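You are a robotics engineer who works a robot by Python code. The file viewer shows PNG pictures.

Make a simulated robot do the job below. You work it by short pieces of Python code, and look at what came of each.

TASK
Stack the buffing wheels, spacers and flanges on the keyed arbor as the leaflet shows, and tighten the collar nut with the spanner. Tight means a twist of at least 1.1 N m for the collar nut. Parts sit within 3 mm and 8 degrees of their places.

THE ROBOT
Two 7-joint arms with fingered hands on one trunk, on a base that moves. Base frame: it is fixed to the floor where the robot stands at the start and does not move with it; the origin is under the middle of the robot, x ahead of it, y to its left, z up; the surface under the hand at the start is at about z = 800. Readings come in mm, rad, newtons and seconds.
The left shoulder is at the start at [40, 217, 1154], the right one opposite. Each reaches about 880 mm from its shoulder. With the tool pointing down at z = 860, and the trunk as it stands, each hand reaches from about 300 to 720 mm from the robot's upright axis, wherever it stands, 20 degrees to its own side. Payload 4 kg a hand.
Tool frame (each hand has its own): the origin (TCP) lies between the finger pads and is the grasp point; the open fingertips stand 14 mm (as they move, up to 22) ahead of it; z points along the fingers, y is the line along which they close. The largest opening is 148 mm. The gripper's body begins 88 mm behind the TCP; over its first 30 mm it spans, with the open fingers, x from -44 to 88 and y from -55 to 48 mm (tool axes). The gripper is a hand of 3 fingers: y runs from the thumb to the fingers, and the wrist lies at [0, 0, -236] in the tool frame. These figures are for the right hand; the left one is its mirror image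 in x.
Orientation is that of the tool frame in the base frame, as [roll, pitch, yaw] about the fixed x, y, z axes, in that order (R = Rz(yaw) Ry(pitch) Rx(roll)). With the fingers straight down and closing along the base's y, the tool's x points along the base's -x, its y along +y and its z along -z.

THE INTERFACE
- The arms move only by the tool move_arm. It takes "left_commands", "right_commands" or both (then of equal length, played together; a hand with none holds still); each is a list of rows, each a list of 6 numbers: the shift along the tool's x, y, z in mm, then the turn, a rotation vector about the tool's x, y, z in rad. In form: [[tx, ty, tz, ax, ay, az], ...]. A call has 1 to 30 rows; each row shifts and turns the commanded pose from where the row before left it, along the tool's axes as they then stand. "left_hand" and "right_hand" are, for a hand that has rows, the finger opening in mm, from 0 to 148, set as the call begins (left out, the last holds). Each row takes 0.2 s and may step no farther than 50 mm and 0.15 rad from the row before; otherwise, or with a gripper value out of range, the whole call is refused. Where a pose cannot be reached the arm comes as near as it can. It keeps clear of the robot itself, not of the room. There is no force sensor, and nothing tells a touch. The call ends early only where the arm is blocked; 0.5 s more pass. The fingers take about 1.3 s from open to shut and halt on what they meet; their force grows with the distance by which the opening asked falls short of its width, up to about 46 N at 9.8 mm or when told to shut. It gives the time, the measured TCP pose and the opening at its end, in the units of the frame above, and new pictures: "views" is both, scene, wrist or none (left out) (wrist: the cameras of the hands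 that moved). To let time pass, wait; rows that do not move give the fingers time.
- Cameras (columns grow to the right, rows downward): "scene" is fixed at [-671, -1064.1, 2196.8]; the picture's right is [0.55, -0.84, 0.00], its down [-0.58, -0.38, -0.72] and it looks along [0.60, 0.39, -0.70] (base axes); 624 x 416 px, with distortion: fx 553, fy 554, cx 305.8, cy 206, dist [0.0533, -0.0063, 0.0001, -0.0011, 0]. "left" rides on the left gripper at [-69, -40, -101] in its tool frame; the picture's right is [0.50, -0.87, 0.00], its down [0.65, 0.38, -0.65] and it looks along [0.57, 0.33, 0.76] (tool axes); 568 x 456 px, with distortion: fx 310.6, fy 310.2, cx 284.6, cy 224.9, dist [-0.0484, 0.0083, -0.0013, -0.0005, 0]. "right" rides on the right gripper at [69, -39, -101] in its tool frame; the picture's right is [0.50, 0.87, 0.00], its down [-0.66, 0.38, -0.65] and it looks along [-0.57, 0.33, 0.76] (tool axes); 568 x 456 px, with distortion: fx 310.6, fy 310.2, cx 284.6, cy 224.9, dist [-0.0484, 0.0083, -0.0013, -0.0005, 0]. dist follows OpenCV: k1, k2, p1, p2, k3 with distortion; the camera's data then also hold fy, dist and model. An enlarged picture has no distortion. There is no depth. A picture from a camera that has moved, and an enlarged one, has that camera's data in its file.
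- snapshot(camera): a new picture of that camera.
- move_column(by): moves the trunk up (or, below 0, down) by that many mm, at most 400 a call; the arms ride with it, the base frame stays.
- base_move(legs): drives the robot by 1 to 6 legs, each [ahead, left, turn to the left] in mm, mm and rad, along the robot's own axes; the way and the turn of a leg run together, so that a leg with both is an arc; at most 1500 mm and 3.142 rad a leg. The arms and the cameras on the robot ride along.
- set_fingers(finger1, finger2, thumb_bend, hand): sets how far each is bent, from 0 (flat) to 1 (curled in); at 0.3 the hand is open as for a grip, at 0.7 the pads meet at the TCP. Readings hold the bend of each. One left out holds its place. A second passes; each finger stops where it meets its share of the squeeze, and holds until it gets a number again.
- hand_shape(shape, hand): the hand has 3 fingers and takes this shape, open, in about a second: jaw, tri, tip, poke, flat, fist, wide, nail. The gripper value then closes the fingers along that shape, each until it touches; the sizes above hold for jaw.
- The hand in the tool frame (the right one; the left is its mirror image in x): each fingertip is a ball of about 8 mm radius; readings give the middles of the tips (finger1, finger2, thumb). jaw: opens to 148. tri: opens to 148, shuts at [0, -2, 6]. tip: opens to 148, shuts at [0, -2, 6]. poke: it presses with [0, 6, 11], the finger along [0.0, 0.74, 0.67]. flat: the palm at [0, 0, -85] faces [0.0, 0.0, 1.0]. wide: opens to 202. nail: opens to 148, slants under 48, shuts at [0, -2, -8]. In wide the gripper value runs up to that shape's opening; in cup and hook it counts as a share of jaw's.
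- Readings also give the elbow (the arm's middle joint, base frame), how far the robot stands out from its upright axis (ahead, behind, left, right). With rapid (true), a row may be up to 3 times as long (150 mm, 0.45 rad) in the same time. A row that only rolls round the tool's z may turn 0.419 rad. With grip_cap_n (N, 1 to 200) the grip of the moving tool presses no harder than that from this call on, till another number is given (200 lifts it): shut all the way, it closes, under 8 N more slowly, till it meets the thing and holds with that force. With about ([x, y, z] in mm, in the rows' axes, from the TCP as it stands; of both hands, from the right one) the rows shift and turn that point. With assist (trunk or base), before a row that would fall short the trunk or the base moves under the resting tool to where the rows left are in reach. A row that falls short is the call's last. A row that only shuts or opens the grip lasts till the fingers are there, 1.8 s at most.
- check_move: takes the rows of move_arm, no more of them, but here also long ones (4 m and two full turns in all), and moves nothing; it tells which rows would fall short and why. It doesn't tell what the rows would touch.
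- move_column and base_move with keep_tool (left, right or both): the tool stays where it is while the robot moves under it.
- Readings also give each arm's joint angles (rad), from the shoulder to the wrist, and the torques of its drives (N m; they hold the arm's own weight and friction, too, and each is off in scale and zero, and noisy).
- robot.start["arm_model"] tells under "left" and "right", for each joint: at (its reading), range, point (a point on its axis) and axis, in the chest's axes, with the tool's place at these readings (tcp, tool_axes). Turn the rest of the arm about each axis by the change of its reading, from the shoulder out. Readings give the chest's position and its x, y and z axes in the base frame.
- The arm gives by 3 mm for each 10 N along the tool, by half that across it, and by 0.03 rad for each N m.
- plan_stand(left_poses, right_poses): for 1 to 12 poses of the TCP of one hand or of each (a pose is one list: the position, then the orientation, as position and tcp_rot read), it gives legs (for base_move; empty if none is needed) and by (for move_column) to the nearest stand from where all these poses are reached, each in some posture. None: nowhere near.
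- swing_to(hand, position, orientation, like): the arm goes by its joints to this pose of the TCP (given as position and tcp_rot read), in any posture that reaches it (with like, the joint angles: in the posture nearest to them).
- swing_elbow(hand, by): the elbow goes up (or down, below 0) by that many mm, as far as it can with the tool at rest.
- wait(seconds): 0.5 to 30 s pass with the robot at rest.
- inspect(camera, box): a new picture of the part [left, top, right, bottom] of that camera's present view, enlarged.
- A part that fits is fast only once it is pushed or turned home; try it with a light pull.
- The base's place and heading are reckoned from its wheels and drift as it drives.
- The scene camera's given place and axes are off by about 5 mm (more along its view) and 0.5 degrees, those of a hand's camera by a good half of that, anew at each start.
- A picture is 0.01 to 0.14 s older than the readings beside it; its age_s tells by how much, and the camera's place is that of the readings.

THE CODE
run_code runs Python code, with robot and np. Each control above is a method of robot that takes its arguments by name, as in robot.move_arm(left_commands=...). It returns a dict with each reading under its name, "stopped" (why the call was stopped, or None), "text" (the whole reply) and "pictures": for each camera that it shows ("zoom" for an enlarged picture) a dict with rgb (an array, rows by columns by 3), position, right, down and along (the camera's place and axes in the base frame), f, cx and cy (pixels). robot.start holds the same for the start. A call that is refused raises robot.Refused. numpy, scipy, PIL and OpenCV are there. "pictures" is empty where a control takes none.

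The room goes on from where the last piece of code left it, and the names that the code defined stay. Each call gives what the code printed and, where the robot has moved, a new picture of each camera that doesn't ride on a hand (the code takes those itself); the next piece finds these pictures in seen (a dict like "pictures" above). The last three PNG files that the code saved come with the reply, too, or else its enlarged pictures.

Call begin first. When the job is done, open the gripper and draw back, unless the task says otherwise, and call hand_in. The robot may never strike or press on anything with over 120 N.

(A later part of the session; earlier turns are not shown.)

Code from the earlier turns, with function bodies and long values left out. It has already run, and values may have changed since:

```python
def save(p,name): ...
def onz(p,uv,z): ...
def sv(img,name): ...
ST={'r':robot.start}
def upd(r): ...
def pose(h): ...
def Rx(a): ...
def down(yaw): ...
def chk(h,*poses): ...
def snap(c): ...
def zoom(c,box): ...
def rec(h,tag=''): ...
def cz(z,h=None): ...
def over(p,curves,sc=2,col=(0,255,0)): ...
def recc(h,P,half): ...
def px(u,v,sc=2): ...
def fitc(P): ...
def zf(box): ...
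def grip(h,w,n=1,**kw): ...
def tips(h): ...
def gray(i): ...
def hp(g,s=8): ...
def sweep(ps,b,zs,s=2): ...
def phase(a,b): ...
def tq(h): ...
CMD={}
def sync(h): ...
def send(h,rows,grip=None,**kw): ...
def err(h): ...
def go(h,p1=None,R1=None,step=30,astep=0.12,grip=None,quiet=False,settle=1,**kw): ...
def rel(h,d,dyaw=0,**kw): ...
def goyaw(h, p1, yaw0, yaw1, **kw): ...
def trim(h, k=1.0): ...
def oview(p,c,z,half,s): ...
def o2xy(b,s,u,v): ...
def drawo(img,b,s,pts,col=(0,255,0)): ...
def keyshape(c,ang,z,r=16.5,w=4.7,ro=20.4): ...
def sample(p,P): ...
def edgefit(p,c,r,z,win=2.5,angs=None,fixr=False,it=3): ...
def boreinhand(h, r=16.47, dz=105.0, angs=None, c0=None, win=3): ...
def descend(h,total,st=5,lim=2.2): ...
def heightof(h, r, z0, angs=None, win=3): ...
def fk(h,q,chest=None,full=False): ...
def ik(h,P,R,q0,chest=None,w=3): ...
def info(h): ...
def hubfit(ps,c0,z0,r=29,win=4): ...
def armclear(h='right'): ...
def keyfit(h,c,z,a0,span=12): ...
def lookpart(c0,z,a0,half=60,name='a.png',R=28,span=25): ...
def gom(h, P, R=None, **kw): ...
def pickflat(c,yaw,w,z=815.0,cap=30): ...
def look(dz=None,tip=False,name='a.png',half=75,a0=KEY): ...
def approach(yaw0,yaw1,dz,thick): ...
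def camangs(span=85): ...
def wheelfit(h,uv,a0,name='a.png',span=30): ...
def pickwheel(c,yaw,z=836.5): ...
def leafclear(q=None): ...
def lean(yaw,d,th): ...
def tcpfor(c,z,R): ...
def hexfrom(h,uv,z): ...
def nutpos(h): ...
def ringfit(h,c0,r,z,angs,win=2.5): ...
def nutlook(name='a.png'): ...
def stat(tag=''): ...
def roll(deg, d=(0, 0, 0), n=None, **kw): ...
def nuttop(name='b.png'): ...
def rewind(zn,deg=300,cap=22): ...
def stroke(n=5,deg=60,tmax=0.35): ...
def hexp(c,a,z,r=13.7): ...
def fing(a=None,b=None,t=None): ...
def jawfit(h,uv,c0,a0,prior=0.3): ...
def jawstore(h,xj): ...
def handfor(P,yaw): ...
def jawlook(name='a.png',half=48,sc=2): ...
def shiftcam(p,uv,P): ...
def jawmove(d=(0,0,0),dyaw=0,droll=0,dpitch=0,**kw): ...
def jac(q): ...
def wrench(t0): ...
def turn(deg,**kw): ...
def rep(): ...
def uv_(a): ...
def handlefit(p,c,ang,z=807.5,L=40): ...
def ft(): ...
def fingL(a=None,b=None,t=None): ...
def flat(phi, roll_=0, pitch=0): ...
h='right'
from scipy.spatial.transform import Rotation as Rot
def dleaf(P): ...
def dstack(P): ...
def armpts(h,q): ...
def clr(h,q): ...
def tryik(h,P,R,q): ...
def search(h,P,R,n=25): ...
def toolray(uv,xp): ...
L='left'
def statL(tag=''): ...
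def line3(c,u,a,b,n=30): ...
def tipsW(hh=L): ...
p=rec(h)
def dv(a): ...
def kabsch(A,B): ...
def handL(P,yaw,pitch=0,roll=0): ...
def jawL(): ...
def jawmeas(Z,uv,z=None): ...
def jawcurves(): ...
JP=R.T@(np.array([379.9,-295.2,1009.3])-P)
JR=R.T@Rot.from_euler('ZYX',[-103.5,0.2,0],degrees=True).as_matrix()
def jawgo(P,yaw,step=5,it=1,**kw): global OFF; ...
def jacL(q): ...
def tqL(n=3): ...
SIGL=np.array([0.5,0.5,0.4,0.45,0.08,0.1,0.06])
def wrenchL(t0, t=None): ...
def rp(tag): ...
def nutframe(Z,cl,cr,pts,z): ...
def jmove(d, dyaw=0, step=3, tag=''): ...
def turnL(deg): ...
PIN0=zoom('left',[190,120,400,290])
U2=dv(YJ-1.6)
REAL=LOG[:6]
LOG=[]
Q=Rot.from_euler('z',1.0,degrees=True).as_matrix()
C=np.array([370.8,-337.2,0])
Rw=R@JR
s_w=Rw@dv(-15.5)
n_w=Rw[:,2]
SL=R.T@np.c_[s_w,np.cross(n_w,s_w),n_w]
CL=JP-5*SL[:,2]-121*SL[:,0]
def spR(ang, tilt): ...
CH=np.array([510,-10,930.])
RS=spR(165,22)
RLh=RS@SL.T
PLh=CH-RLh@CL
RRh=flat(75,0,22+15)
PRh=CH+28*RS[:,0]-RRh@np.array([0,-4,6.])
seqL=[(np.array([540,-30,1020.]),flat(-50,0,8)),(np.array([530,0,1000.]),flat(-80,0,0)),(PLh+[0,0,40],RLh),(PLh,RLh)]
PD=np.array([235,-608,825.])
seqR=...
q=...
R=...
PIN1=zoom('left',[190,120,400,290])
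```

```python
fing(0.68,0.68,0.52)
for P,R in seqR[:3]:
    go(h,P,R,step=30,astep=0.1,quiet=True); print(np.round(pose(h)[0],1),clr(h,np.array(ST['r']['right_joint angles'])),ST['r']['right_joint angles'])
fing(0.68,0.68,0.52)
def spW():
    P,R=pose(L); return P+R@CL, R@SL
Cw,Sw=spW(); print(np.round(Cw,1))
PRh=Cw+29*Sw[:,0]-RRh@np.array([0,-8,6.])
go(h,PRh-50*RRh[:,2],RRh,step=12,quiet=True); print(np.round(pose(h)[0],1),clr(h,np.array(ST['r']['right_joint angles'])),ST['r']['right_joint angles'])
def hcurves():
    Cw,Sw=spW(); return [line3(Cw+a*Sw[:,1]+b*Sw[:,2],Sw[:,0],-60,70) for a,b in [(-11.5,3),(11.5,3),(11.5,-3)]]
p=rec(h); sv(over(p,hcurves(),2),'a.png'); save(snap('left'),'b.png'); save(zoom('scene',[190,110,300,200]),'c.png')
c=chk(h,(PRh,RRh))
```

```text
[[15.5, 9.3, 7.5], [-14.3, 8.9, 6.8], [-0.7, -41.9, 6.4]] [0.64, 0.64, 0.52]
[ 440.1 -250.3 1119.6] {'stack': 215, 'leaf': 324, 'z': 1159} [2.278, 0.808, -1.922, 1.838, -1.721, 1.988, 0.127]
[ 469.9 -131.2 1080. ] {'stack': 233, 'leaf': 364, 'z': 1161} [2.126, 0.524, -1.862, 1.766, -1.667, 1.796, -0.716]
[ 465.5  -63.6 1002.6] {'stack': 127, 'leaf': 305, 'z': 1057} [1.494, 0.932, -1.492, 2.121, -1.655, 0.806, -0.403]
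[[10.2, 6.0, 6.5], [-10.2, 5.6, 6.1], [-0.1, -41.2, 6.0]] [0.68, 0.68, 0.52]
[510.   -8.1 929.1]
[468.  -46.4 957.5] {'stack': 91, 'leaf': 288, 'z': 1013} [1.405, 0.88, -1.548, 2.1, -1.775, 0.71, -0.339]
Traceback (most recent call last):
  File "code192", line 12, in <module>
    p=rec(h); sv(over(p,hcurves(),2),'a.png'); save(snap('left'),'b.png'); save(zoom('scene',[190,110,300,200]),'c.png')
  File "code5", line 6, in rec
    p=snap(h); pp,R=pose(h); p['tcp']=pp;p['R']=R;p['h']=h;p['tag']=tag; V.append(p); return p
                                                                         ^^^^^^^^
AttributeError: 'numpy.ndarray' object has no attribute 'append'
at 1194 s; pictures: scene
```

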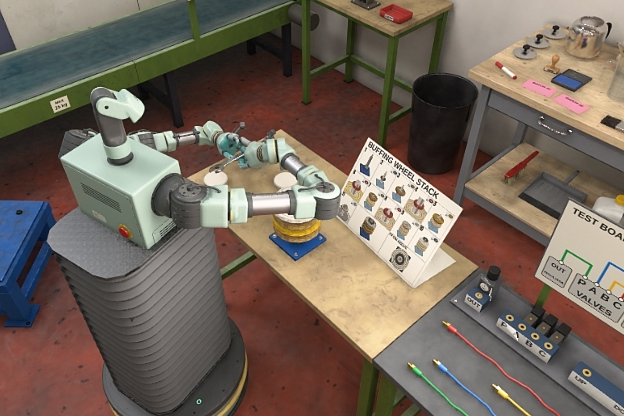

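```python
V=[]
r=robot.swing_elbow(hand='right',by=55); upd(r); print(r['stopped'],r['right_elbow'],r['right_joint angles'],clr(h,np.array(r['right_joint angles'])))
p=rec(h); sv(over(p,hcurves(),2),'a.png'); save(snap('left'),'b.png'); save(zoom('scene',[190,110,350,240]),'c.png')
c=chk(h,(PRh,RRh)); print(np.round(pose(h)[0]-CMD[h][0],1))
```

```text
None [303.3, -473.0, 1173.5] [1.674, 0.855, -1.902, 2.1, -1.614, 0.457, -0.288] {'stack': 109, 'leaf': 294, 'z': 1013}
every row is in reach
right fingertips at the last pose, as now bent (base frame): [[490.0, -13.0, 917.0], [471.0, -8.0, 917.0], [488.0, 17.0, 954.0]]
[-1.   1.4  1.2]
at 1196 s; pictures: scene, a.png, b.png, c.png
```

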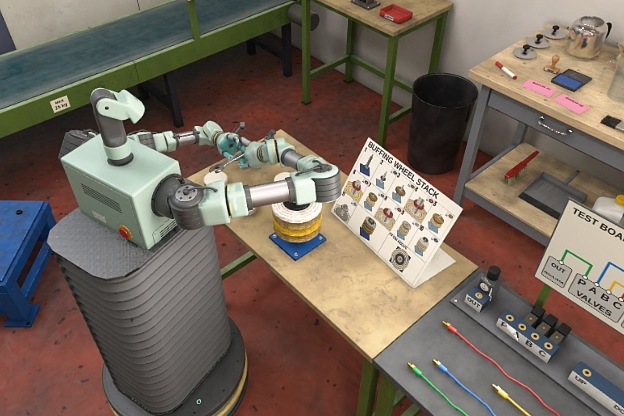

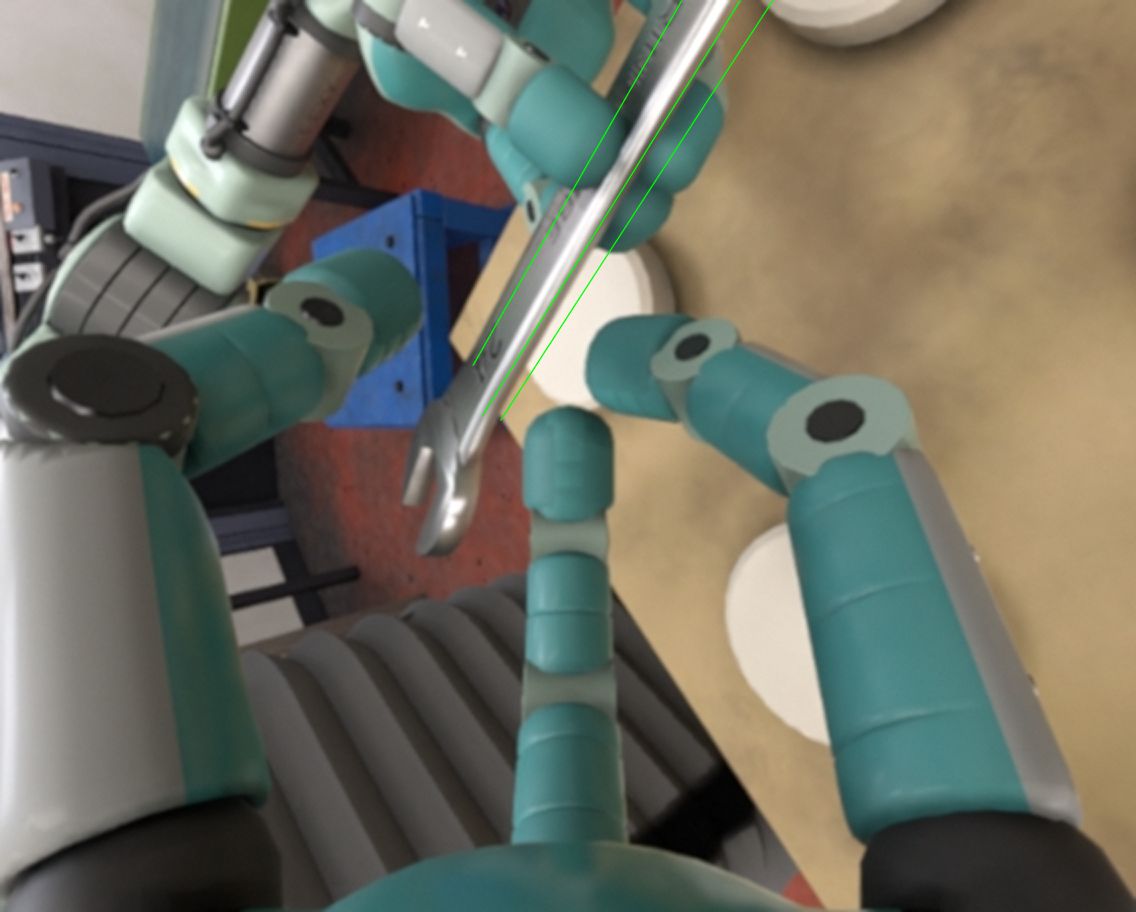

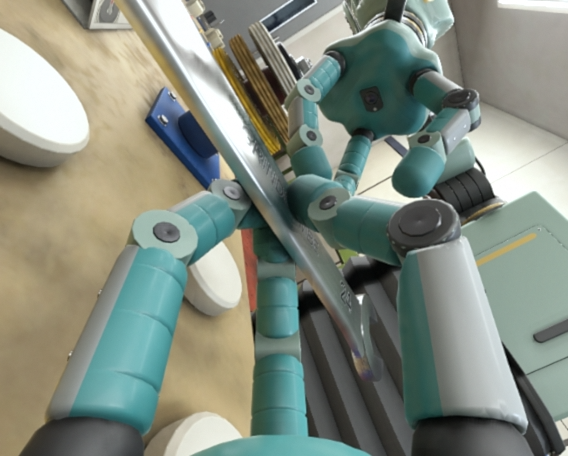

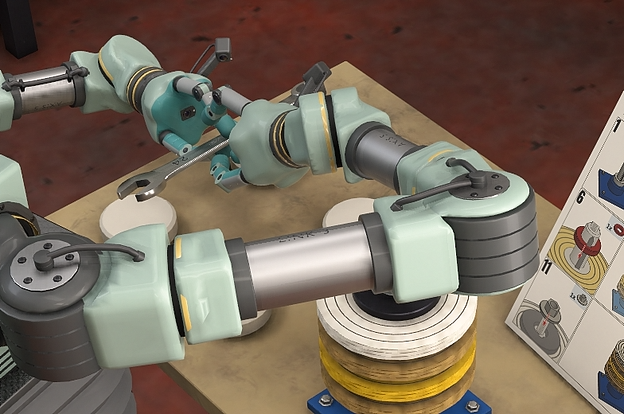

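```python
offR=CMD[h][0]-pose(h)[0]
go(h,PRh-20*RRh[:,2]+0.7*offR,RRh,step=8,quiet=True); print(np.round(pose(h)[0]-(PRh-20*RRh[:,2]),1),clr(h,np.array(ST['r']['right_joint angles'])))
a=cz(zoom('right',[150,40,420,300]),h) if False else zoom('right',[150,40,420,300])
go(h,PRh+0.7*offR,RRh,step=5,quiet=True); print(np.round(pose(h)[0]-PRh,1),clr(h,np.array(ST['r']['right_joint angles'])),ST['r']['right_joint torques'],ST['r']['left_joint torques'])
b=zoom('right',[150,40,420,300]); sv(np.hstack([a['rgb'],b['rgb']]),'a.png')
save(zoom('left',[190,120,420,330]),'b.png'); save(zoom('scene',[215,130,265,175]),'c.png')
print(np.round(tipsW(h),1).tolist(),np.round(tipsW(L),1).tolist())
Cw,Sw=spW(); print('R tips in spanner frame',np.round((tipsW(h)-Cw)@Sw,1).tolist(),'L',np.round((tipsW(L)-Cw)@Sw,1).tolist())
```

```text
[ 0.7 -1.7 -0.9] {'stack': 99, 'leaf': 286, 'z': 994}
[ 0.7 -1.6 -0.5] {'stack': 92, 'leaf': 280, 'z': 980} [15.85, -0.83, 6.38, 0.89, -0.06, -0.57, 0.02] [13.51, 1.81, 5.74, 6.38, 1.16, 1.17, -0.03]
[[490.5, -12.3, 917.1], [470.8, -7.2, 917.8], [487.9, 17.2, 955.3]] [[518.7, -14.1, 923.5], [510.2, -11.5, 921.8], [515.6, -7.7, 937.2]]
R tips in spanner frame [[17.6, 4.3, -14.6], [38.0, 4.8, -14.2], [28.0, -7.3, 31.1]] L [[-10.0, 1.3, -6.5], [-1.1, 0.5, -8.0], [-5.3, 1.4, 8.2]]
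at 1198 s; pictures: scene, a.png, b.png, c.png
```

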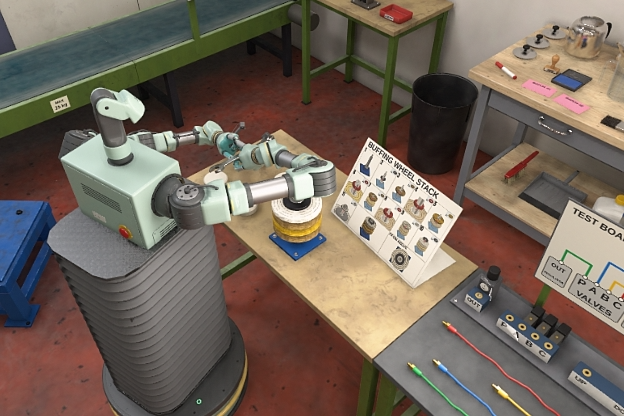

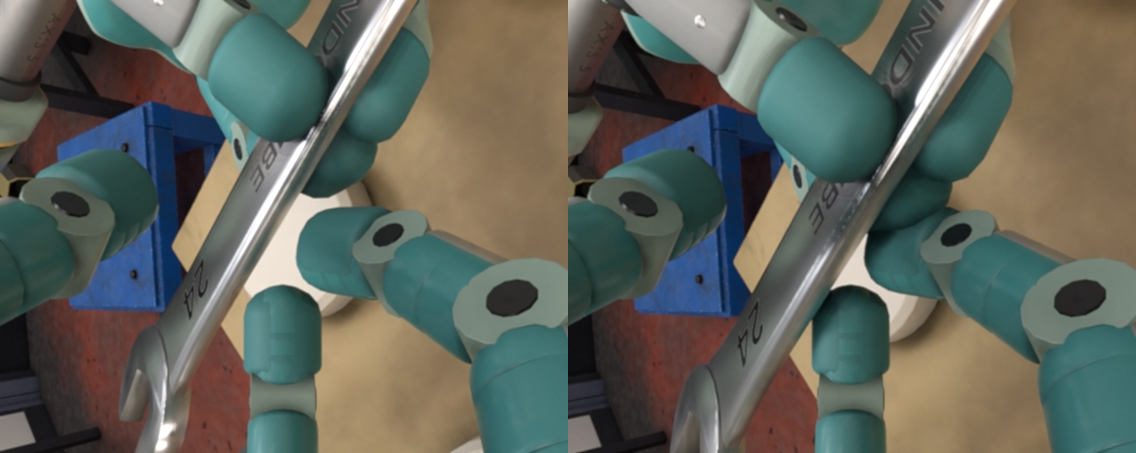

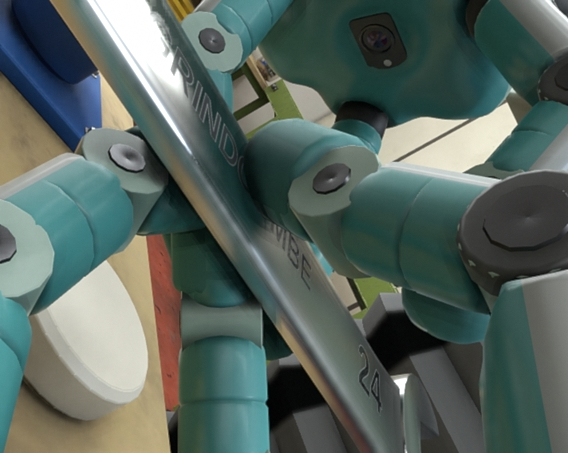

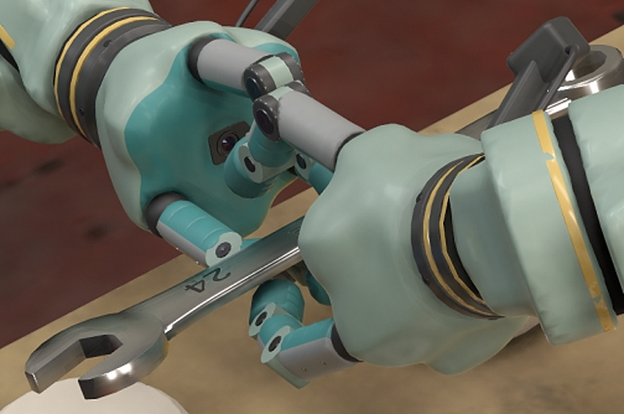

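```python
go(h,CMD[h][0]-5*RRh[:,1]+1.5*RRh[:,2],RRh,step=2.5,quiet=True)
Cw,Sw=spW(); print('R tips',np.round((tipsW(h)-Cw)@Sw,1).tolist())
fing(None,None,0.63)
grip(h,0,grip_cap_n=46); r=robot.wait(seconds=1); upd(r)
Cw,Sw=spW(); print('R tips',np.round((tipsW(h)-Cw)@Sw,1).tolist(),'L',np.round((tipsW(L)-Cw)@Sw,1).tolist()); print(np.round(tips(h),1).tolist(),ST['r']['right_joint torques'],ST['r']['left_joint torques'])
b=zoom('right',[150,40,420,300]); save(b,'a.png'); save(zoom('left',[190,120,420,330]),'b.png'); save(zoom('scene',[215,130,265,175]),'c.png')
```

```text
R tips [[19.9, 4.6, -10.6], [40.2, 4.0, -9.4], [30.0, -8.2, 35.8]]
[[9.6, 6.7, 6.1], [-12.2, 6.8, 5.8], [-0.3, -21.0, 5.5]] [0.68, 0.67, 0.62]
R tips [[24.4, 4.3, -7.9], [33.0, 2.8, -8.3], [28.2, 0.5, 6.9]] L [[-10.0, 1.3, -6.5], [-1.1, 0.5, -8.0], [-5.3, 1.4, 8.2]]
w 9.0 bend [0.71, 0.71, 0.66] r [ 5.728  6.162 11.204] z [4.  5.6 3.9]
[[4.0, 4.1, 4.0], [-4.6, 4.1, 5.6], [0.3, -11.2, 3.9]] [16.97, -0.02, 6.42, 0.51, 0.08, -0.58, 0.03] [13.75, 3.39, 5.39, 5.43, 0.95, 0.81, -0.04]
at 1204 s; pictures: scene, a.png, b.png, c.png
```

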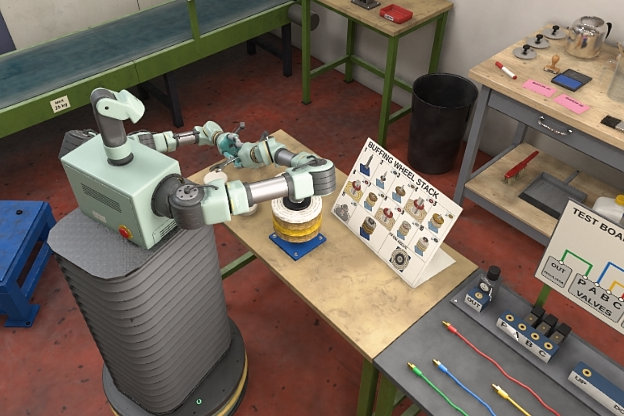

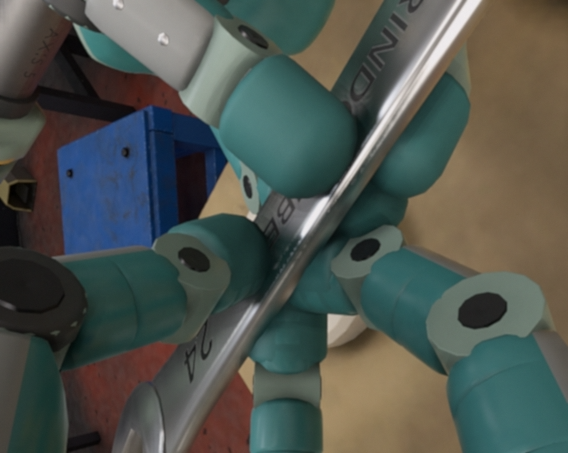

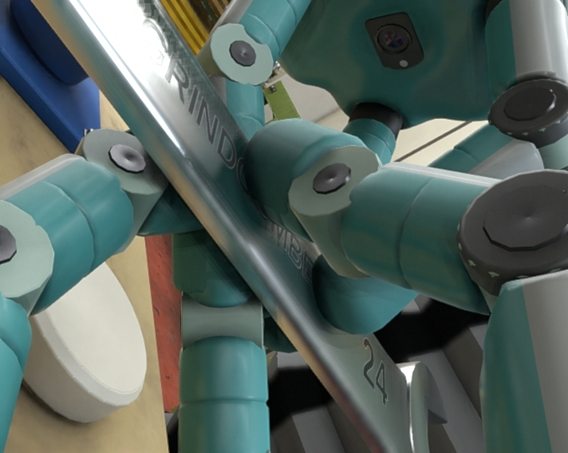

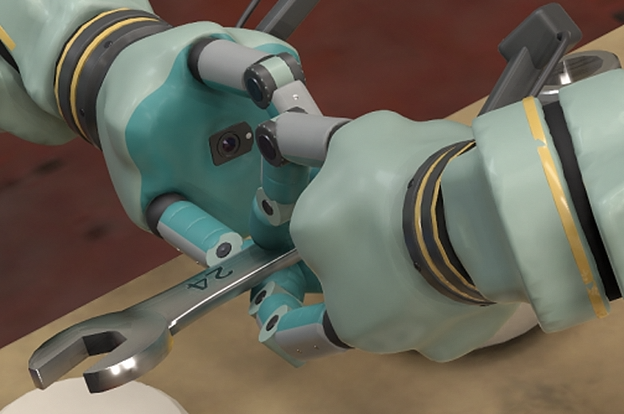

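```python
A=zoom('right',[150,40,420,300])
grip(L,19); sync(L); print(np.round(tips(L),1).tolist())
Cw0,Sw0=Cw.copy(),Sw.copy()
go(L,CMD[L][0]-12*Sw0[:,0],CMD[L][1],step=4,quiet=True)
grip(L,34); r=robot.wait(seconds=1); upd(r); print(np.round(tips(L),1).tolist(),np.round(tips(h),1).tolist(),ST['r']['right_joint torques'],ST['r']['left_joint torques'])
B=zoom('right',[150,40,420,300])
r=robot.wait(seconds=20); upd(r); print(np.round(tips(h),1).tolist())
C_=zoom('right',[150,40,420,300])
sv(np.hstack([A['rgb'],B['rgb'],C_['rgb']]),'a.png'); save(zoom('left',[190,120,420,330]),'b.png'); save(zoom('scene',[210,120,280,180]),'c.png')
```

```text
w 14.3 bend [0.69, 0.69, 0.66] r [11.8   12.024 11.815] z [5.9 4.5 4.1]
[[-9.5, 7.0, 5.9], [8.7, 8.3, 4.5], [0.6, -11.8, 4.1]]
w 33.1 bend [0.6, 0.61, 0.61] r [25.331 24.35  24.801] z [6.  6.4 6.3]
w 8.9 bend [0.72, 0.71, 0.66] r [ 4.565  5.993 13.3  ] z [3.9 4.7 4.5]
[[-21.8, 12.9, 6.0], [21.3, 11.8, 6.4], [-0.2, -24.8, 6.3]] [[2.2, 4.0, 3.9], [-5.4, 2.6, 4.7], [0.1, -13.3, 4.5]] [17.82, -0.59, 7.68, 0.38, -0.01, -1.1, -0.03] [13.45, 1.93, 4.44, 5.8, 0.75, 0.76, -0.06]
w 8.9 bend [0.72, 0.71, 0.66] r [ 4.565  5.993 13.3  ] z [3.9 4.7 4.5]
[[2.2, 4.0, 3.9], [-5.4, 2.6, 4.7], [0.1, -13.3, 4.5]]
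at 1230 s; pictures: scene, a.png, b.png, c.png
```

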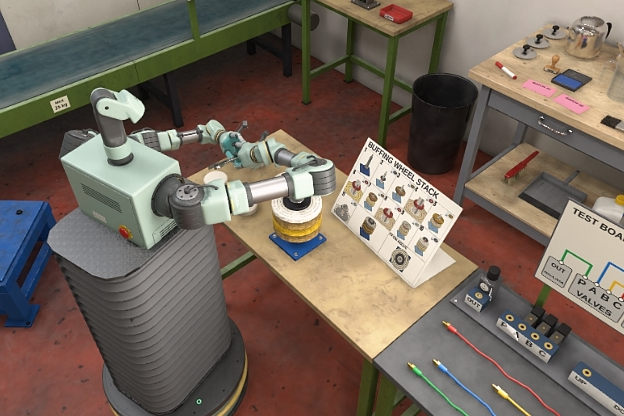

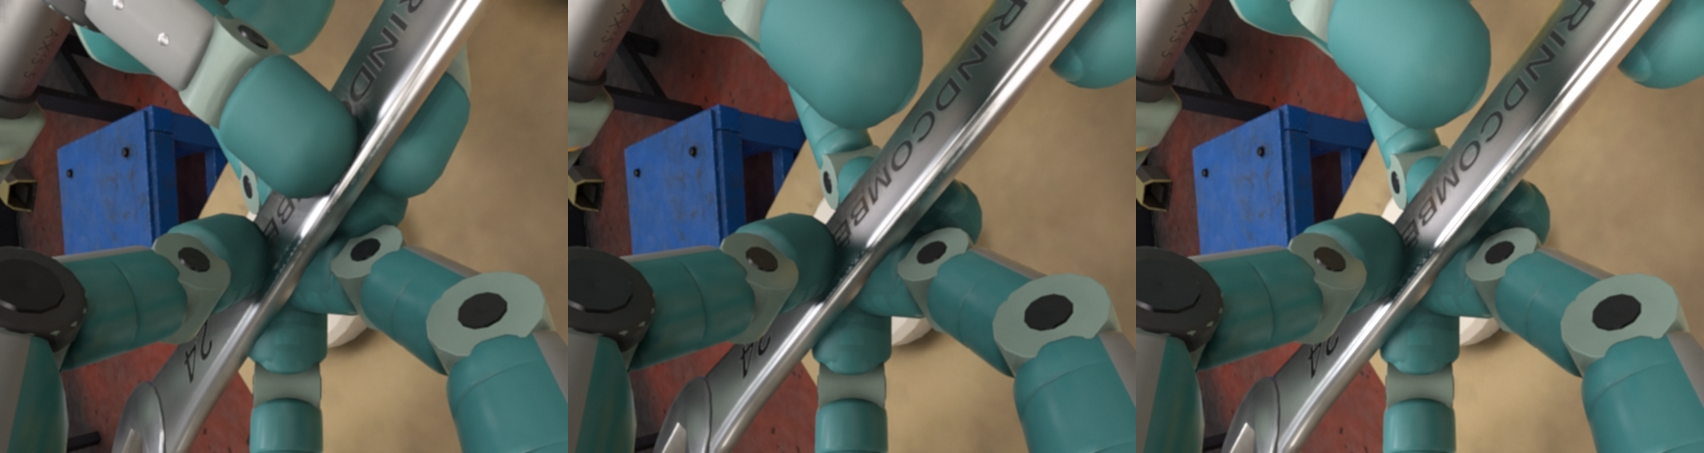

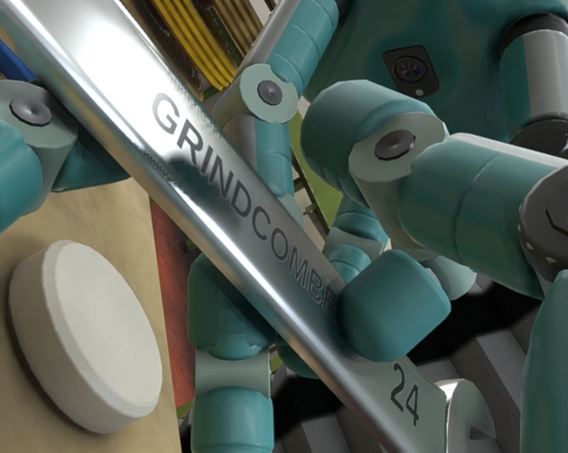

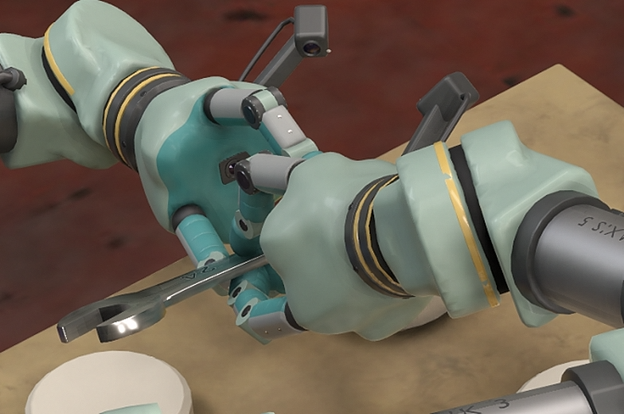

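```python
fingL(0.6,0.6,0.45)
go(L,CMD[L][0]-12*Sw0[:,2],CMD[L][1],step=3,quiet=True); print(np.round(tips(h),1).tolist(),ST['r']['right_joint torques'],ST['r']['left_joint torques'])
B=zoom('right',[150,40,420,300])
r=robot.wait(seconds=20); upd(r); print(np.round(tips(h),1).tolist())
C2=zoom('right',[150,40,420,300])
sv(np.hstack([C_['rgb'],B['rgb'],C2['rgb']]),'a.png'); save(snap('left'),'b.png'); save(zoom('scene',[210,120,280,180]),'c.png')
```

```text
w 8.9 bend [0.72, 0.71, 0.66] r [ 4.565  5.993 13.3  ] z [3.9 4.7 4.5]
[[2.2, 4.0, 3.9], [-5.4, 2.6, 4.7], [0.1, -13.3, 4.5]] [17.76, -0.19, 7.66, 0.69, -0.02, -1.16, -0.05] [13.39, 1.79, 4.3, 5.9, 0.61, 0.62, -0.01]
w 8.9 bend [0.72, 0.71, 0.66] r [ 4.565  5.993 13.3  ] z [3.9 4.7 4.5]
[[2.2, 4.0, 3.9], [-5.4, 2.6, 4.7], [0.1, -13.3, 4.5]]
at 1252 s; pictures: scene, a.png, b.png, c.png
```

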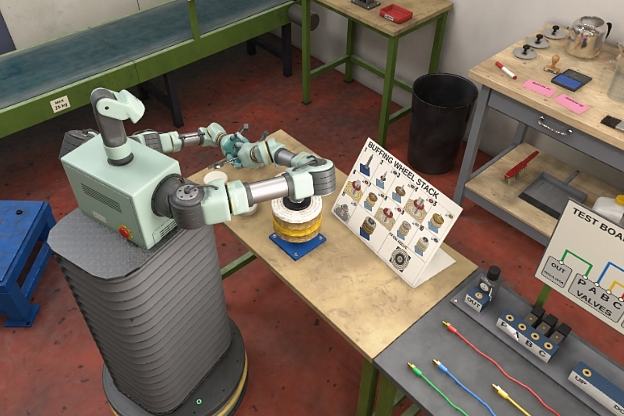

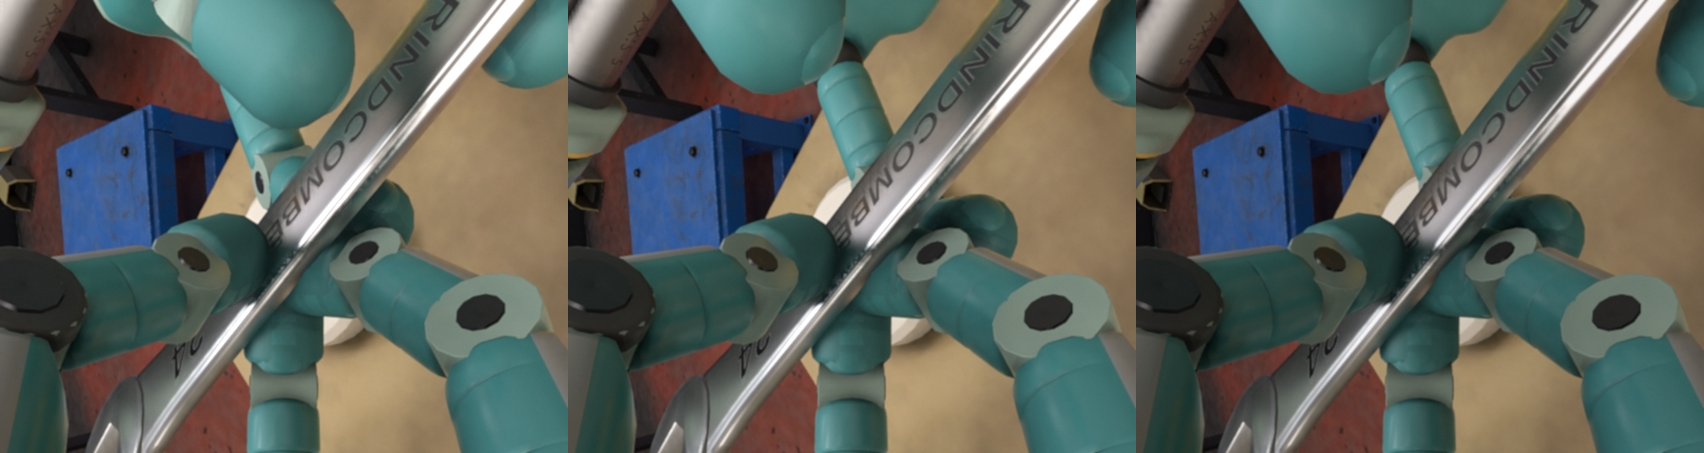

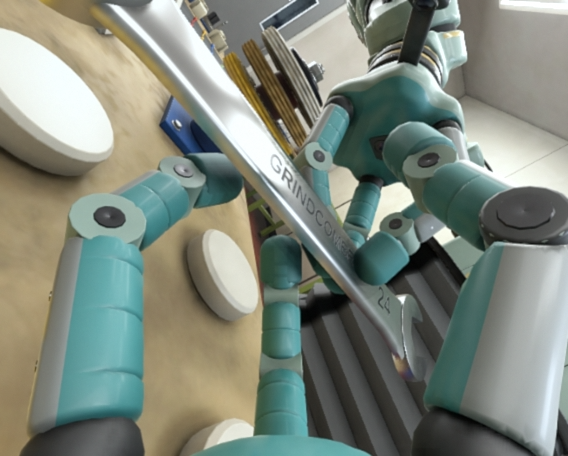

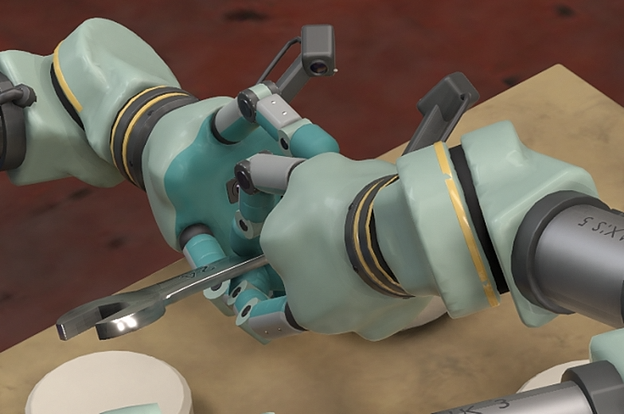

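```python
Pc,Rc=CMD[L]
go(L,Pc-70*Rc[:,2],Rc,step=12,quiet=True)
go(L,np.array([560,230,1060.]),flat(-95,0,10),step=35,quiet=True); statL()
sync(h)
def statR(): 
    q=np.array(ST['r']['right_joint angles']); print(np.round(pose(h)[0],1),np.round(pose(h)[0]-CMD[h][0],1),np.round(q,2),clr(h,q),ST['r']['right_fingertips'])
PT=np.array([490,-20,885.])
go(h,PT+[0,0,25],flat(75,0,55),step=10,astep=0.05,quiet=True); statR()
go(h,PT,flat(75,0,70),step=10,astep=0.05,quiet=True); statR()
B=zoom('right',[150,40,420,300])
for k in range(2):
    go(h,PT+[0,0,35],flat(75,0,70),step=36,quiet=True,settle=0); go(h,PT,flat(75,0,70),step=36,quiet=True,settle=0)
r=robot.wait(seconds=20); upd(r); statR()
C3=zoom('right',[150,40,420,300])
sv(np.hstack([C2['rgb'],B['rgb'],C3['rgb']]),'a.png'); save(rec(h),'b.png'); save(zoom('scene',[200,120,290,200]),'c.png')
```

```text
!! OFF None [  -9.6 -174.9 -156.2] [-0.341  0.08  -0.202]
time: 1255.1
left_position: [550.4, 55.1, 903.8]
left_tcp_rot: [-1.396, -0.014, 2.848]
left_grip_width: 56.6
left_shape: fingers
left_bend: [0.6, 0.6, 0.45]
left_fingertips: [[-23.2, 12.8, 6.3], [22.8, 12.5, 6.2], [-0.4, -54.1, 5.9]]
left_joint angles: [1.091, 0.124, -1.194, 0.072, -1.389, 2.581, -3
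l t 1255.1 p [550.4  55.1 903.8] yaw -15.9 err [0. 0. 0.] [0. 0. 0.] w 56.6 q [ 1.09  0.12 -1.19  0.07 -1.39  2.58 -3.03] elb [371. 235. 994.] ch 1155.9
Traceback (most recent call last):
  File "code198", line 3, in <module>
    go(L,np.array([560,230,1060.]),flat(-95,0,10),step=35,quiet=True); statL()
    ~~^^^^^^^^^^^^^^^^^^^^^^^^^^^^^^^^^^^^^^^^^^^^^^^^^^^^^^^^^^^^^^^
  File "code20", line 29, in go
    if not ok: raise RuntimeError('move fell short')
               ^^^^^^^^^^^^^^^^^^^^^^^^^^^^^^^^^^^^^
RuntimeError: move fell short
at 1255 s; pictures: scene
```

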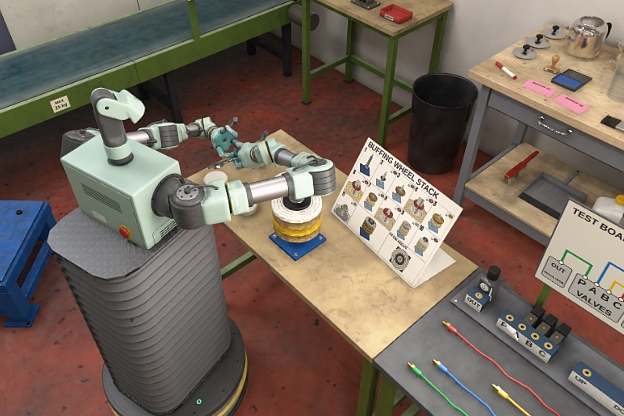

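```python
sync(L)
s1=(np.array([520,80,960.]),flat(-98,0,0)); s2=(np.array([480,200,1080.]),flat(-75,0,25))
c=chk(L,s1,s2)
if 'every row' in c['text']:
    go(L,*s1,step=15,astep=0.05,quiet=True); go(L,*s2,step=30,astep=0.1,quiet=True); statL()
    sync(h)
    def statR(): 
        q=np.array(ST['r']['right_joint angles']); print(np.round(pose(h)[0],1),np.round(pose(h)[0]-CMD[h][0],1),np.round(q,2),clr(h,q),ST['r']['right_fingertips'])
    PT=np.array([490,-20,885.])
    go(h,PT+[0,0,25],flat(75,0,55),step=10,astep=0.05,quiet=True); statR()
    go(h,PT,flat(75,0,70),step=10,astep=0.05,quiet=True); statR()
    B=zoom('right',[150,40,420,300])
    for k in range(2):
        go(h,PT+[0,0,35],flat(75,0,70),step=36,quiet=True,settle=0); go(h,PT,flat(75,0,70),step=36,quiet=True,settle=0)
    r=robot.wait(seconds=20); upd(r); statR()
    C3=zoom('right',[150,40,420,300])
    sv(np.hstack([C2['rgb'],B['rgb'],C3['rgb']]),'a.png'); save(rec(h),'b.png'); save(zoom('scene',[200,120,290,200]),'c.png')
```

```text
every row is in reach
left fingertips at the last pose, as now bent (base frame): [[500.0, 204.0, 1069.0], [456.0, 193.0, 1069.0], [485.0, 171.0, 1129.0]]
 L [ 478.   200.1 1080.6] cmd [ 480.  200. 1080.] phi -75.1 pitch 25.3 xz 0.0 q [ 0.74  0.5   0.18  1.92 -2.33  2.34 -1.3 ] elb [277. 396. 944.] {'stack': 557, 'leaf': 707, 'z': 942}
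[489.5 -19.3 908.6] [-0.5  0.7 -1.4] [ 1.75  0.58 -2.01  1.94 -1.75  0.69 -0.15] {'stack': 151, 'leaf': 299, 'z': 983} [[2.2, 4.0, 3.9], [-5.4, 2.6, 4.7], [0.6, -11.3, 4.3]]
[490.  -18.7 882.5] [-0.   1.3 -2.5] [ 1.81  0.4  -2.08  1.84 -1.72  0.89 -0.17] {'stack': 185, 'leaf': 316, 'z': 968} [[2.2, 4.0, 3.9], [-5.4, 2.6, 4.7], [0.6, -11.3, 4.3]]
[489.7 -18.3 881.7] [-0.3  1.7 -3.3] [ 1.81  0.4  -2.09  1.84 -1.72  0.89 -0.17] {'stack': 185, 'leaf': 315, 'z': 967} [[2.2, 4.0, 3.9], [-5.4, 2.6, 4.7], [0.6, -11.3, 4.3]]
at 1288 s; pictures: scene, a.png, b.png, c.png
```

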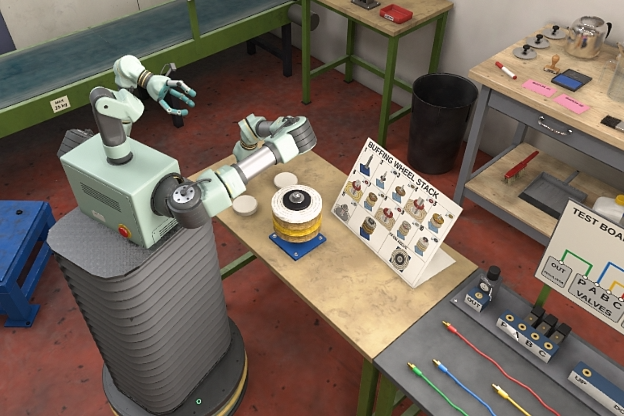

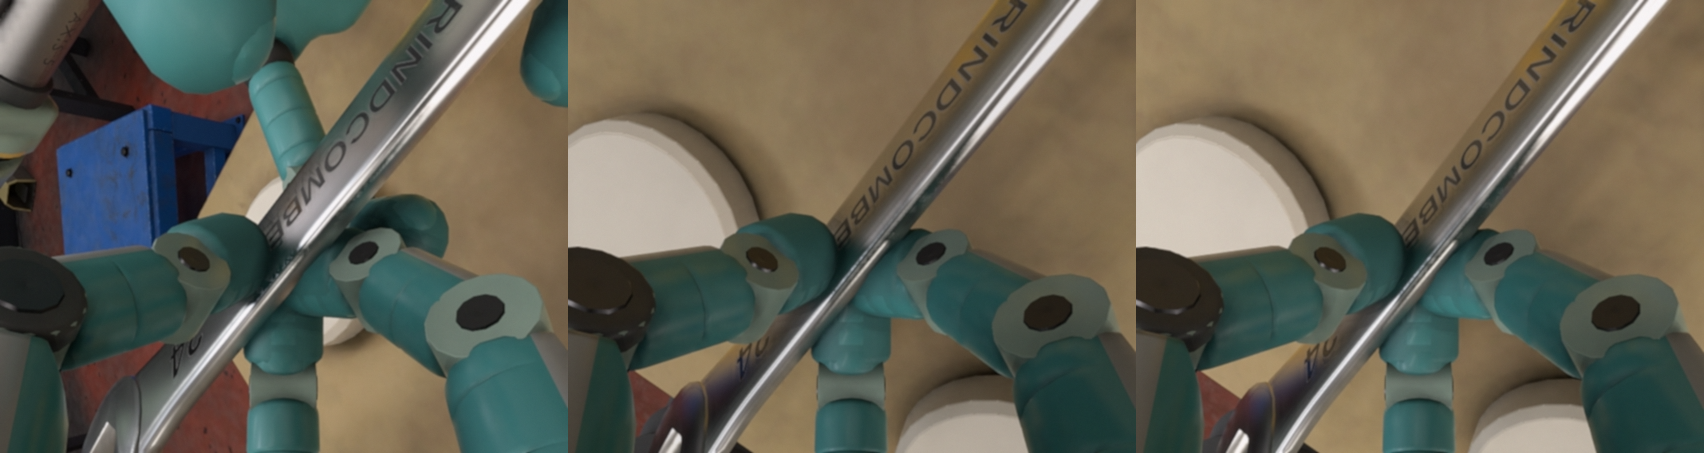

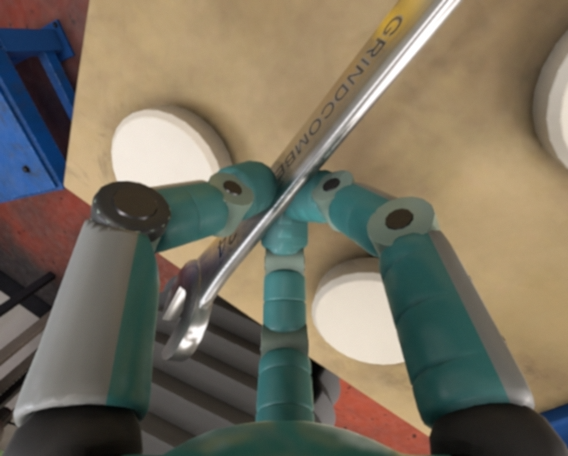

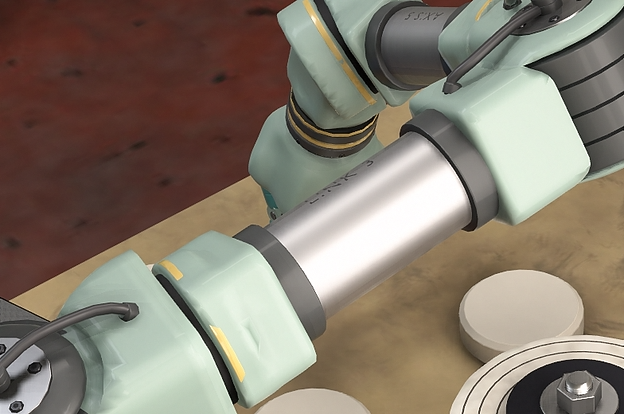

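```python
PD=np.array([245,-575,825.])
path=[(np.array([480,-60,1000.]),flat(70,0,62)),(np.array([460,-160,1090.]),flat(55,0,62)),(np.array([420,-340,1095.]),flat(20,0,62)),(np.array([340,-540,1085.]),flat(-8,0,65)),(np.array([290,-585,980.]),flat(-14,0,68)),(PD+[20,-5,60],flat(-14,0,70))]
c=chk(h,*path)
if 'every row' in c['text']:
    for P,R in path:
        go(h,P,R,step=22,astep=0.07,quiet=True,settle=0); statR()
    r=robot.wait(seconds=0.5); upd(r)
    ZR=recc(h,pose(h)[0]+pose(h)[1]@np.array([-93,-14,5.]),45); save(ZR,'a.png')
    ZS=zoom('scene',[290,265,390,345]); save(ZS,'b.png'); FR=rec(h); save(FR,'c.png')
```

```text
every row is in reach
right fingertips at the last pose, as now bent (base frame): [[262.0, -584.0, 881.0], [265.0, -576.0, 881.0], [277.0, -585.0, 887.0]]
[478.3 -58.6 998.2] [-1.7  1.4 -1.8] [ 2.    0.64 -1.99  2.01 -1.6   0.94 -0.19] {'stack': 198, 'leaf': 355, 'z': 1078} [[2.2, 4.0, 3.9], [-5.4, 2.6, 4.7], [0.6, -11.3, 4.3]]
[ 458.6 -160.6 1088.9] [-1.4 -0.6 -1.1] [ 2.27  0.9  -2.    2.1  -1.53  1.17 -0.16] {'stack': 193, 'leaf': 339, 'z': 1158} [[2.2, 4.0, 3.9], [-5.4, 2.6, 4.7], [0.6, -11.3, 4.3]]
[ 419.4 -339.2 1092.7] [-0.6  0.8 -2.3] [ 2.55  1.34 -2.14  2.24 -1.89  1.57  0.07] {'stack': 157, 'leaf': 317, 'z': 1160} [[2.2, 4.0, 3.9], [-5.4, 2.6, 4.7], [0.6, -11.3, 4.3]]
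[ 337.7 -538.6 1083.3] [-2.3  1.4 -1.7] [ 2.47  1.75 -1.79  2.06 -2.44  2.32 -0.42] {'stack': 217, 'leaf': 325, 'z': 1124} [[2.5, 3.8, 4.5], [-5.4, 2.6, 4.7], [-0.4, -12.4, 2.4]]
[ 288.  -585.4  976.4] [-2.  -0.4 -3.6] [ 2.38  2.01 -1.88  2.09 -2.53  2.16 -0.44] {'stack': 196, 'leaf': 299, 'z': 1058} [[2.5, 3.8, 4.5], [-5.4, 2.6, 4.7], [-0.4, -12.4, 2.4]]
[ 265.5 -580.5  881.9] [ 0.5 -0.5 -3.1] [ 2.29  2.15 -2.07  2.12 -2.51  1.85 -0.33] {'stack': 191, 'leaf': 271, 'z': 968} [[2.5, 3.8, 4.5], [-5.4, 2.6, 4.7], [-0.4, -12.4, 2.4]]
at 1301 s; pictures: scene, a.png, b.png, c.png
```

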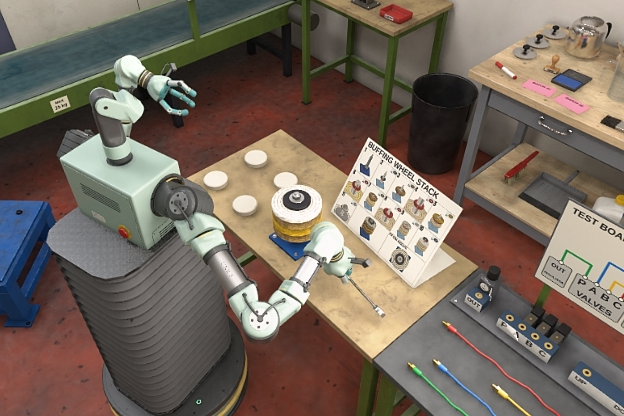

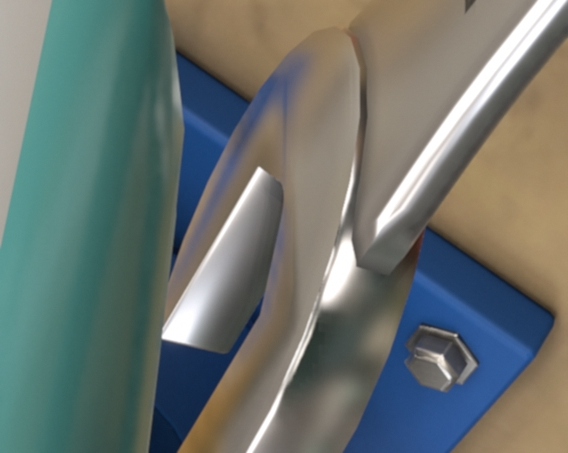

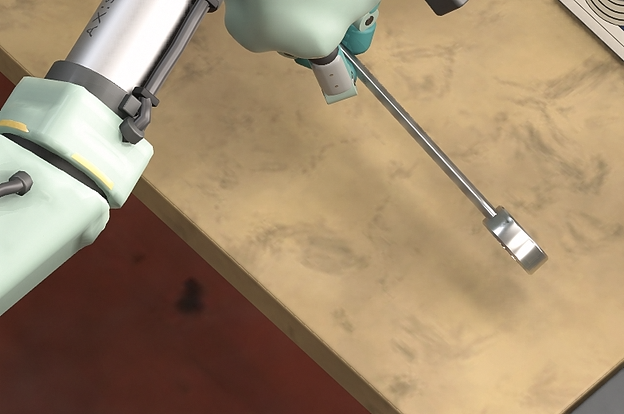

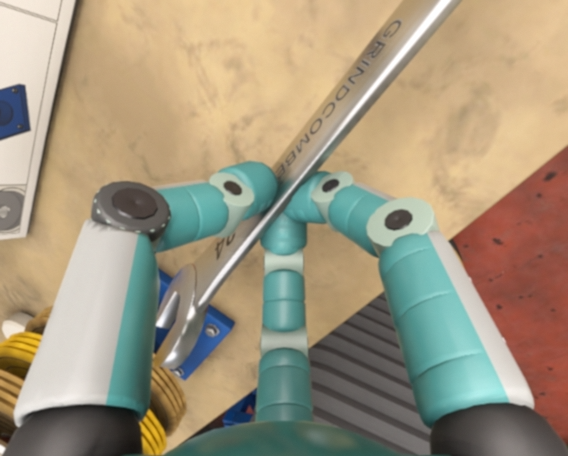

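```python
P,R=pose(h); pin=P+R@np.array([0,-4,5.])
a=onz(ZS,(338,45),pin[2]); b=onz(ZS,(517,240),pin[2]-7); print(np.round(pin,1),np.round(a,1),np.round(b,1),np.degrees(np.arctan2(*(a-b)[1::-1])),np.linalg.norm(a-b))
ang=np.degrees(np.arctan2(*(a-b)[1::-1]))
Rd=flat(-14+np.clip(76-ang,-10,10),0,70); 
def pinTo(Pp,R,**kw): go(h,np.array(Pp,float)-R@np.array([0,-4,5.])+OFFR,R,quiet=True,**kw); statR(); print('   pin',np.round(pose(h)[0]+pose(h)[1]@np.array([0,-4,5.]),1),ST['r']['right_joint torques'])
OFFR=np.array([0,0,3.])
pinTo((240,-580,850),Rd,step=10,astep=0.04)
pinTo((240,-580,836),Rd,step=4)
ZS=zoom('scene',[290,265,390,345]); save(ZS,'b.png'); save(rec(h),'c.png')
```

```text
[ 270.8 -581.9  879. ] [ 281.7 -582.3  879. ] [ 222.3 -731.9  872. ] 68.32993807194217 161.110437036168
[ 233.8 -579.4  854.6] [-0.8 -0.  -1.7] [ 2.23  2.25 -2.06  2.1  -2.44  1.75 -0.51] {'stack': 211, 'leaf': 282, 'z': 939} [[2.5, 3.8, 4.5], [-5.4, 2.6, 4.7], [-0.4, -12.4, 2.4]]
   pin [ 239.2 -580.   851.3] [-1.9, -9.65, 6.45, 2.25, 0.02, -0.62, -0.04]
[ 234.  -578.5  839.2] [-0.6  0.9 -3.1] [ 2.25  2.27 -2.1   2.09 -2.46  1.73 -0.52] {'stack': 210, 'leaf': 276, 'z': 925} [[2.5, 3.8, 4.5], [-5.4, 2.6, 4.7], [-0.4, -12.4, 2.4]]
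   pin [ 239.4 -579.1  835.9] [-1.35, -9.46, 6.53, 1.96, 0.01, -0.41, -0.03]
at 1304 s; pictures: scene, b.png, c.png
```

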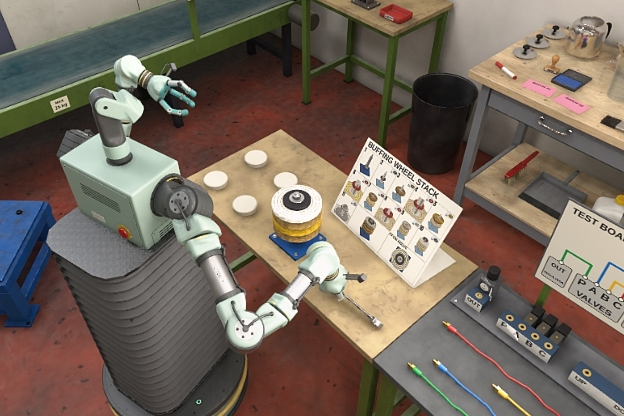

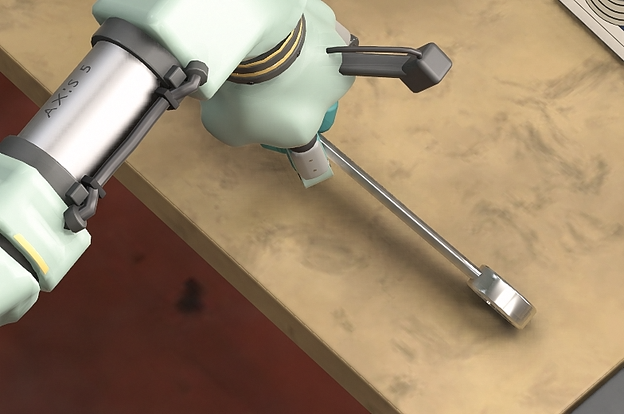

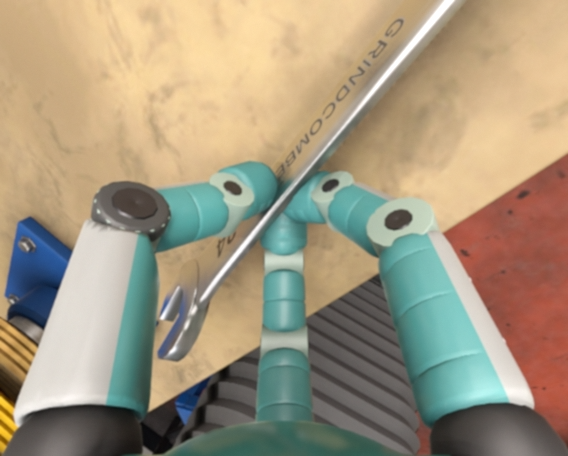

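```python
PHd=-14+np.clip(76-ang,-10,10); print(PHd)
Rd=flat(PHd,0,57)
c=chk(h,(np.array([236,-579,822.])-Rd@np.array([0,-4,5.])+OFFR,Rd))
pinTo((237,-579,833),Rd,step=4,astep=0.04)
for z_ in [828,824.5,822]:
    pinTo((237,-579,z_),Rd,step=3)
ZS=zoom('scene',[290,265,390,345]); save(ZS,'b.png'); save(rec(h),'c.png'); print(np.round(tipsW(h),1).tolist())
```

```text
-6.329938071942166
every row is in reach
right fingertips at the last pose, as now bent (base frame): [[229.0, -580.0, 822.0], [231.0, -573.0, 822.0], [242.0, -580.0, 831.0]]
[ 229.5 -577.9  835.4] [-1.5  0.4 -2.6] [ 2.2   2.44 -2.07  2.13 -2.34  1.4  -0.52] {'stack': 220, 'leaf': 290, 'z': 911} [[2.5, 3.8, 4.5], [-5.4, 2.6, 4.7], [-0.4, -12.4, 2.4]]
   pin [ 235.6 -578.6  833.4] [-3.82, -8.21, 6.36, 2.72, 0.25, -0.76, -0.01]
[ 230.4 -577.8  830. ] [-0.6  0.5 -3. ] [ 2.15  2.42 -2.09  2.12 -2.31  1.32 -0.48] {'stack': 220, 'leaf': 288, 'z': 905} [[2.5, 3.8, 4.5], [-5.4, 2.6, 4.7], [-0.4, -12.4, 2.4]]
   pin [ 236.4 -578.5  828. ] [-4.0, -8.51, 6.13, 2.67, 0.22, -0.65, 0.14]
[ 230.2 -578.   827.9] [-0.8  0.3 -1.6] [ 2.11  2.4  -2.11  2.12 -2.28  1.26 -0.44] {'stack': 221, 'leaf': 287, 'z': 902} [[3.1, 4.3, 3.9], [-5.4, 2.6, 4.7], [-0.4, -12.4, 2.4]]
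   pin [ 236.2 -578.7  825.9] [-4.19, -7.87, 6.21, 2.24, 0.18, -0.67, 0.13]
[ 230.1 -577.8  824.8] [-0.9  0.5 -2.2] [ 2.11  2.4  -2.11  2.12 -2.29  1.25 -0.44] {'stack': 220, 'leaf': 286, 'z': 900} [[3.1, 4.3, 3.9], [-5.4, 2.6, 4.7], [-0.4, -12.4, 2.4]]
   pin [ 236.1 -578.5  822.8] [-3.22, -7.0, 6.11, 2.43, -0.02, -0.69, 0.09]
[[228.3, -580.7, 819.2], [231.1, -572.5, 819.4], [241.8, -578.7, 829.6]]
at 1308 s; pictures: scene, b.png, c.png
```

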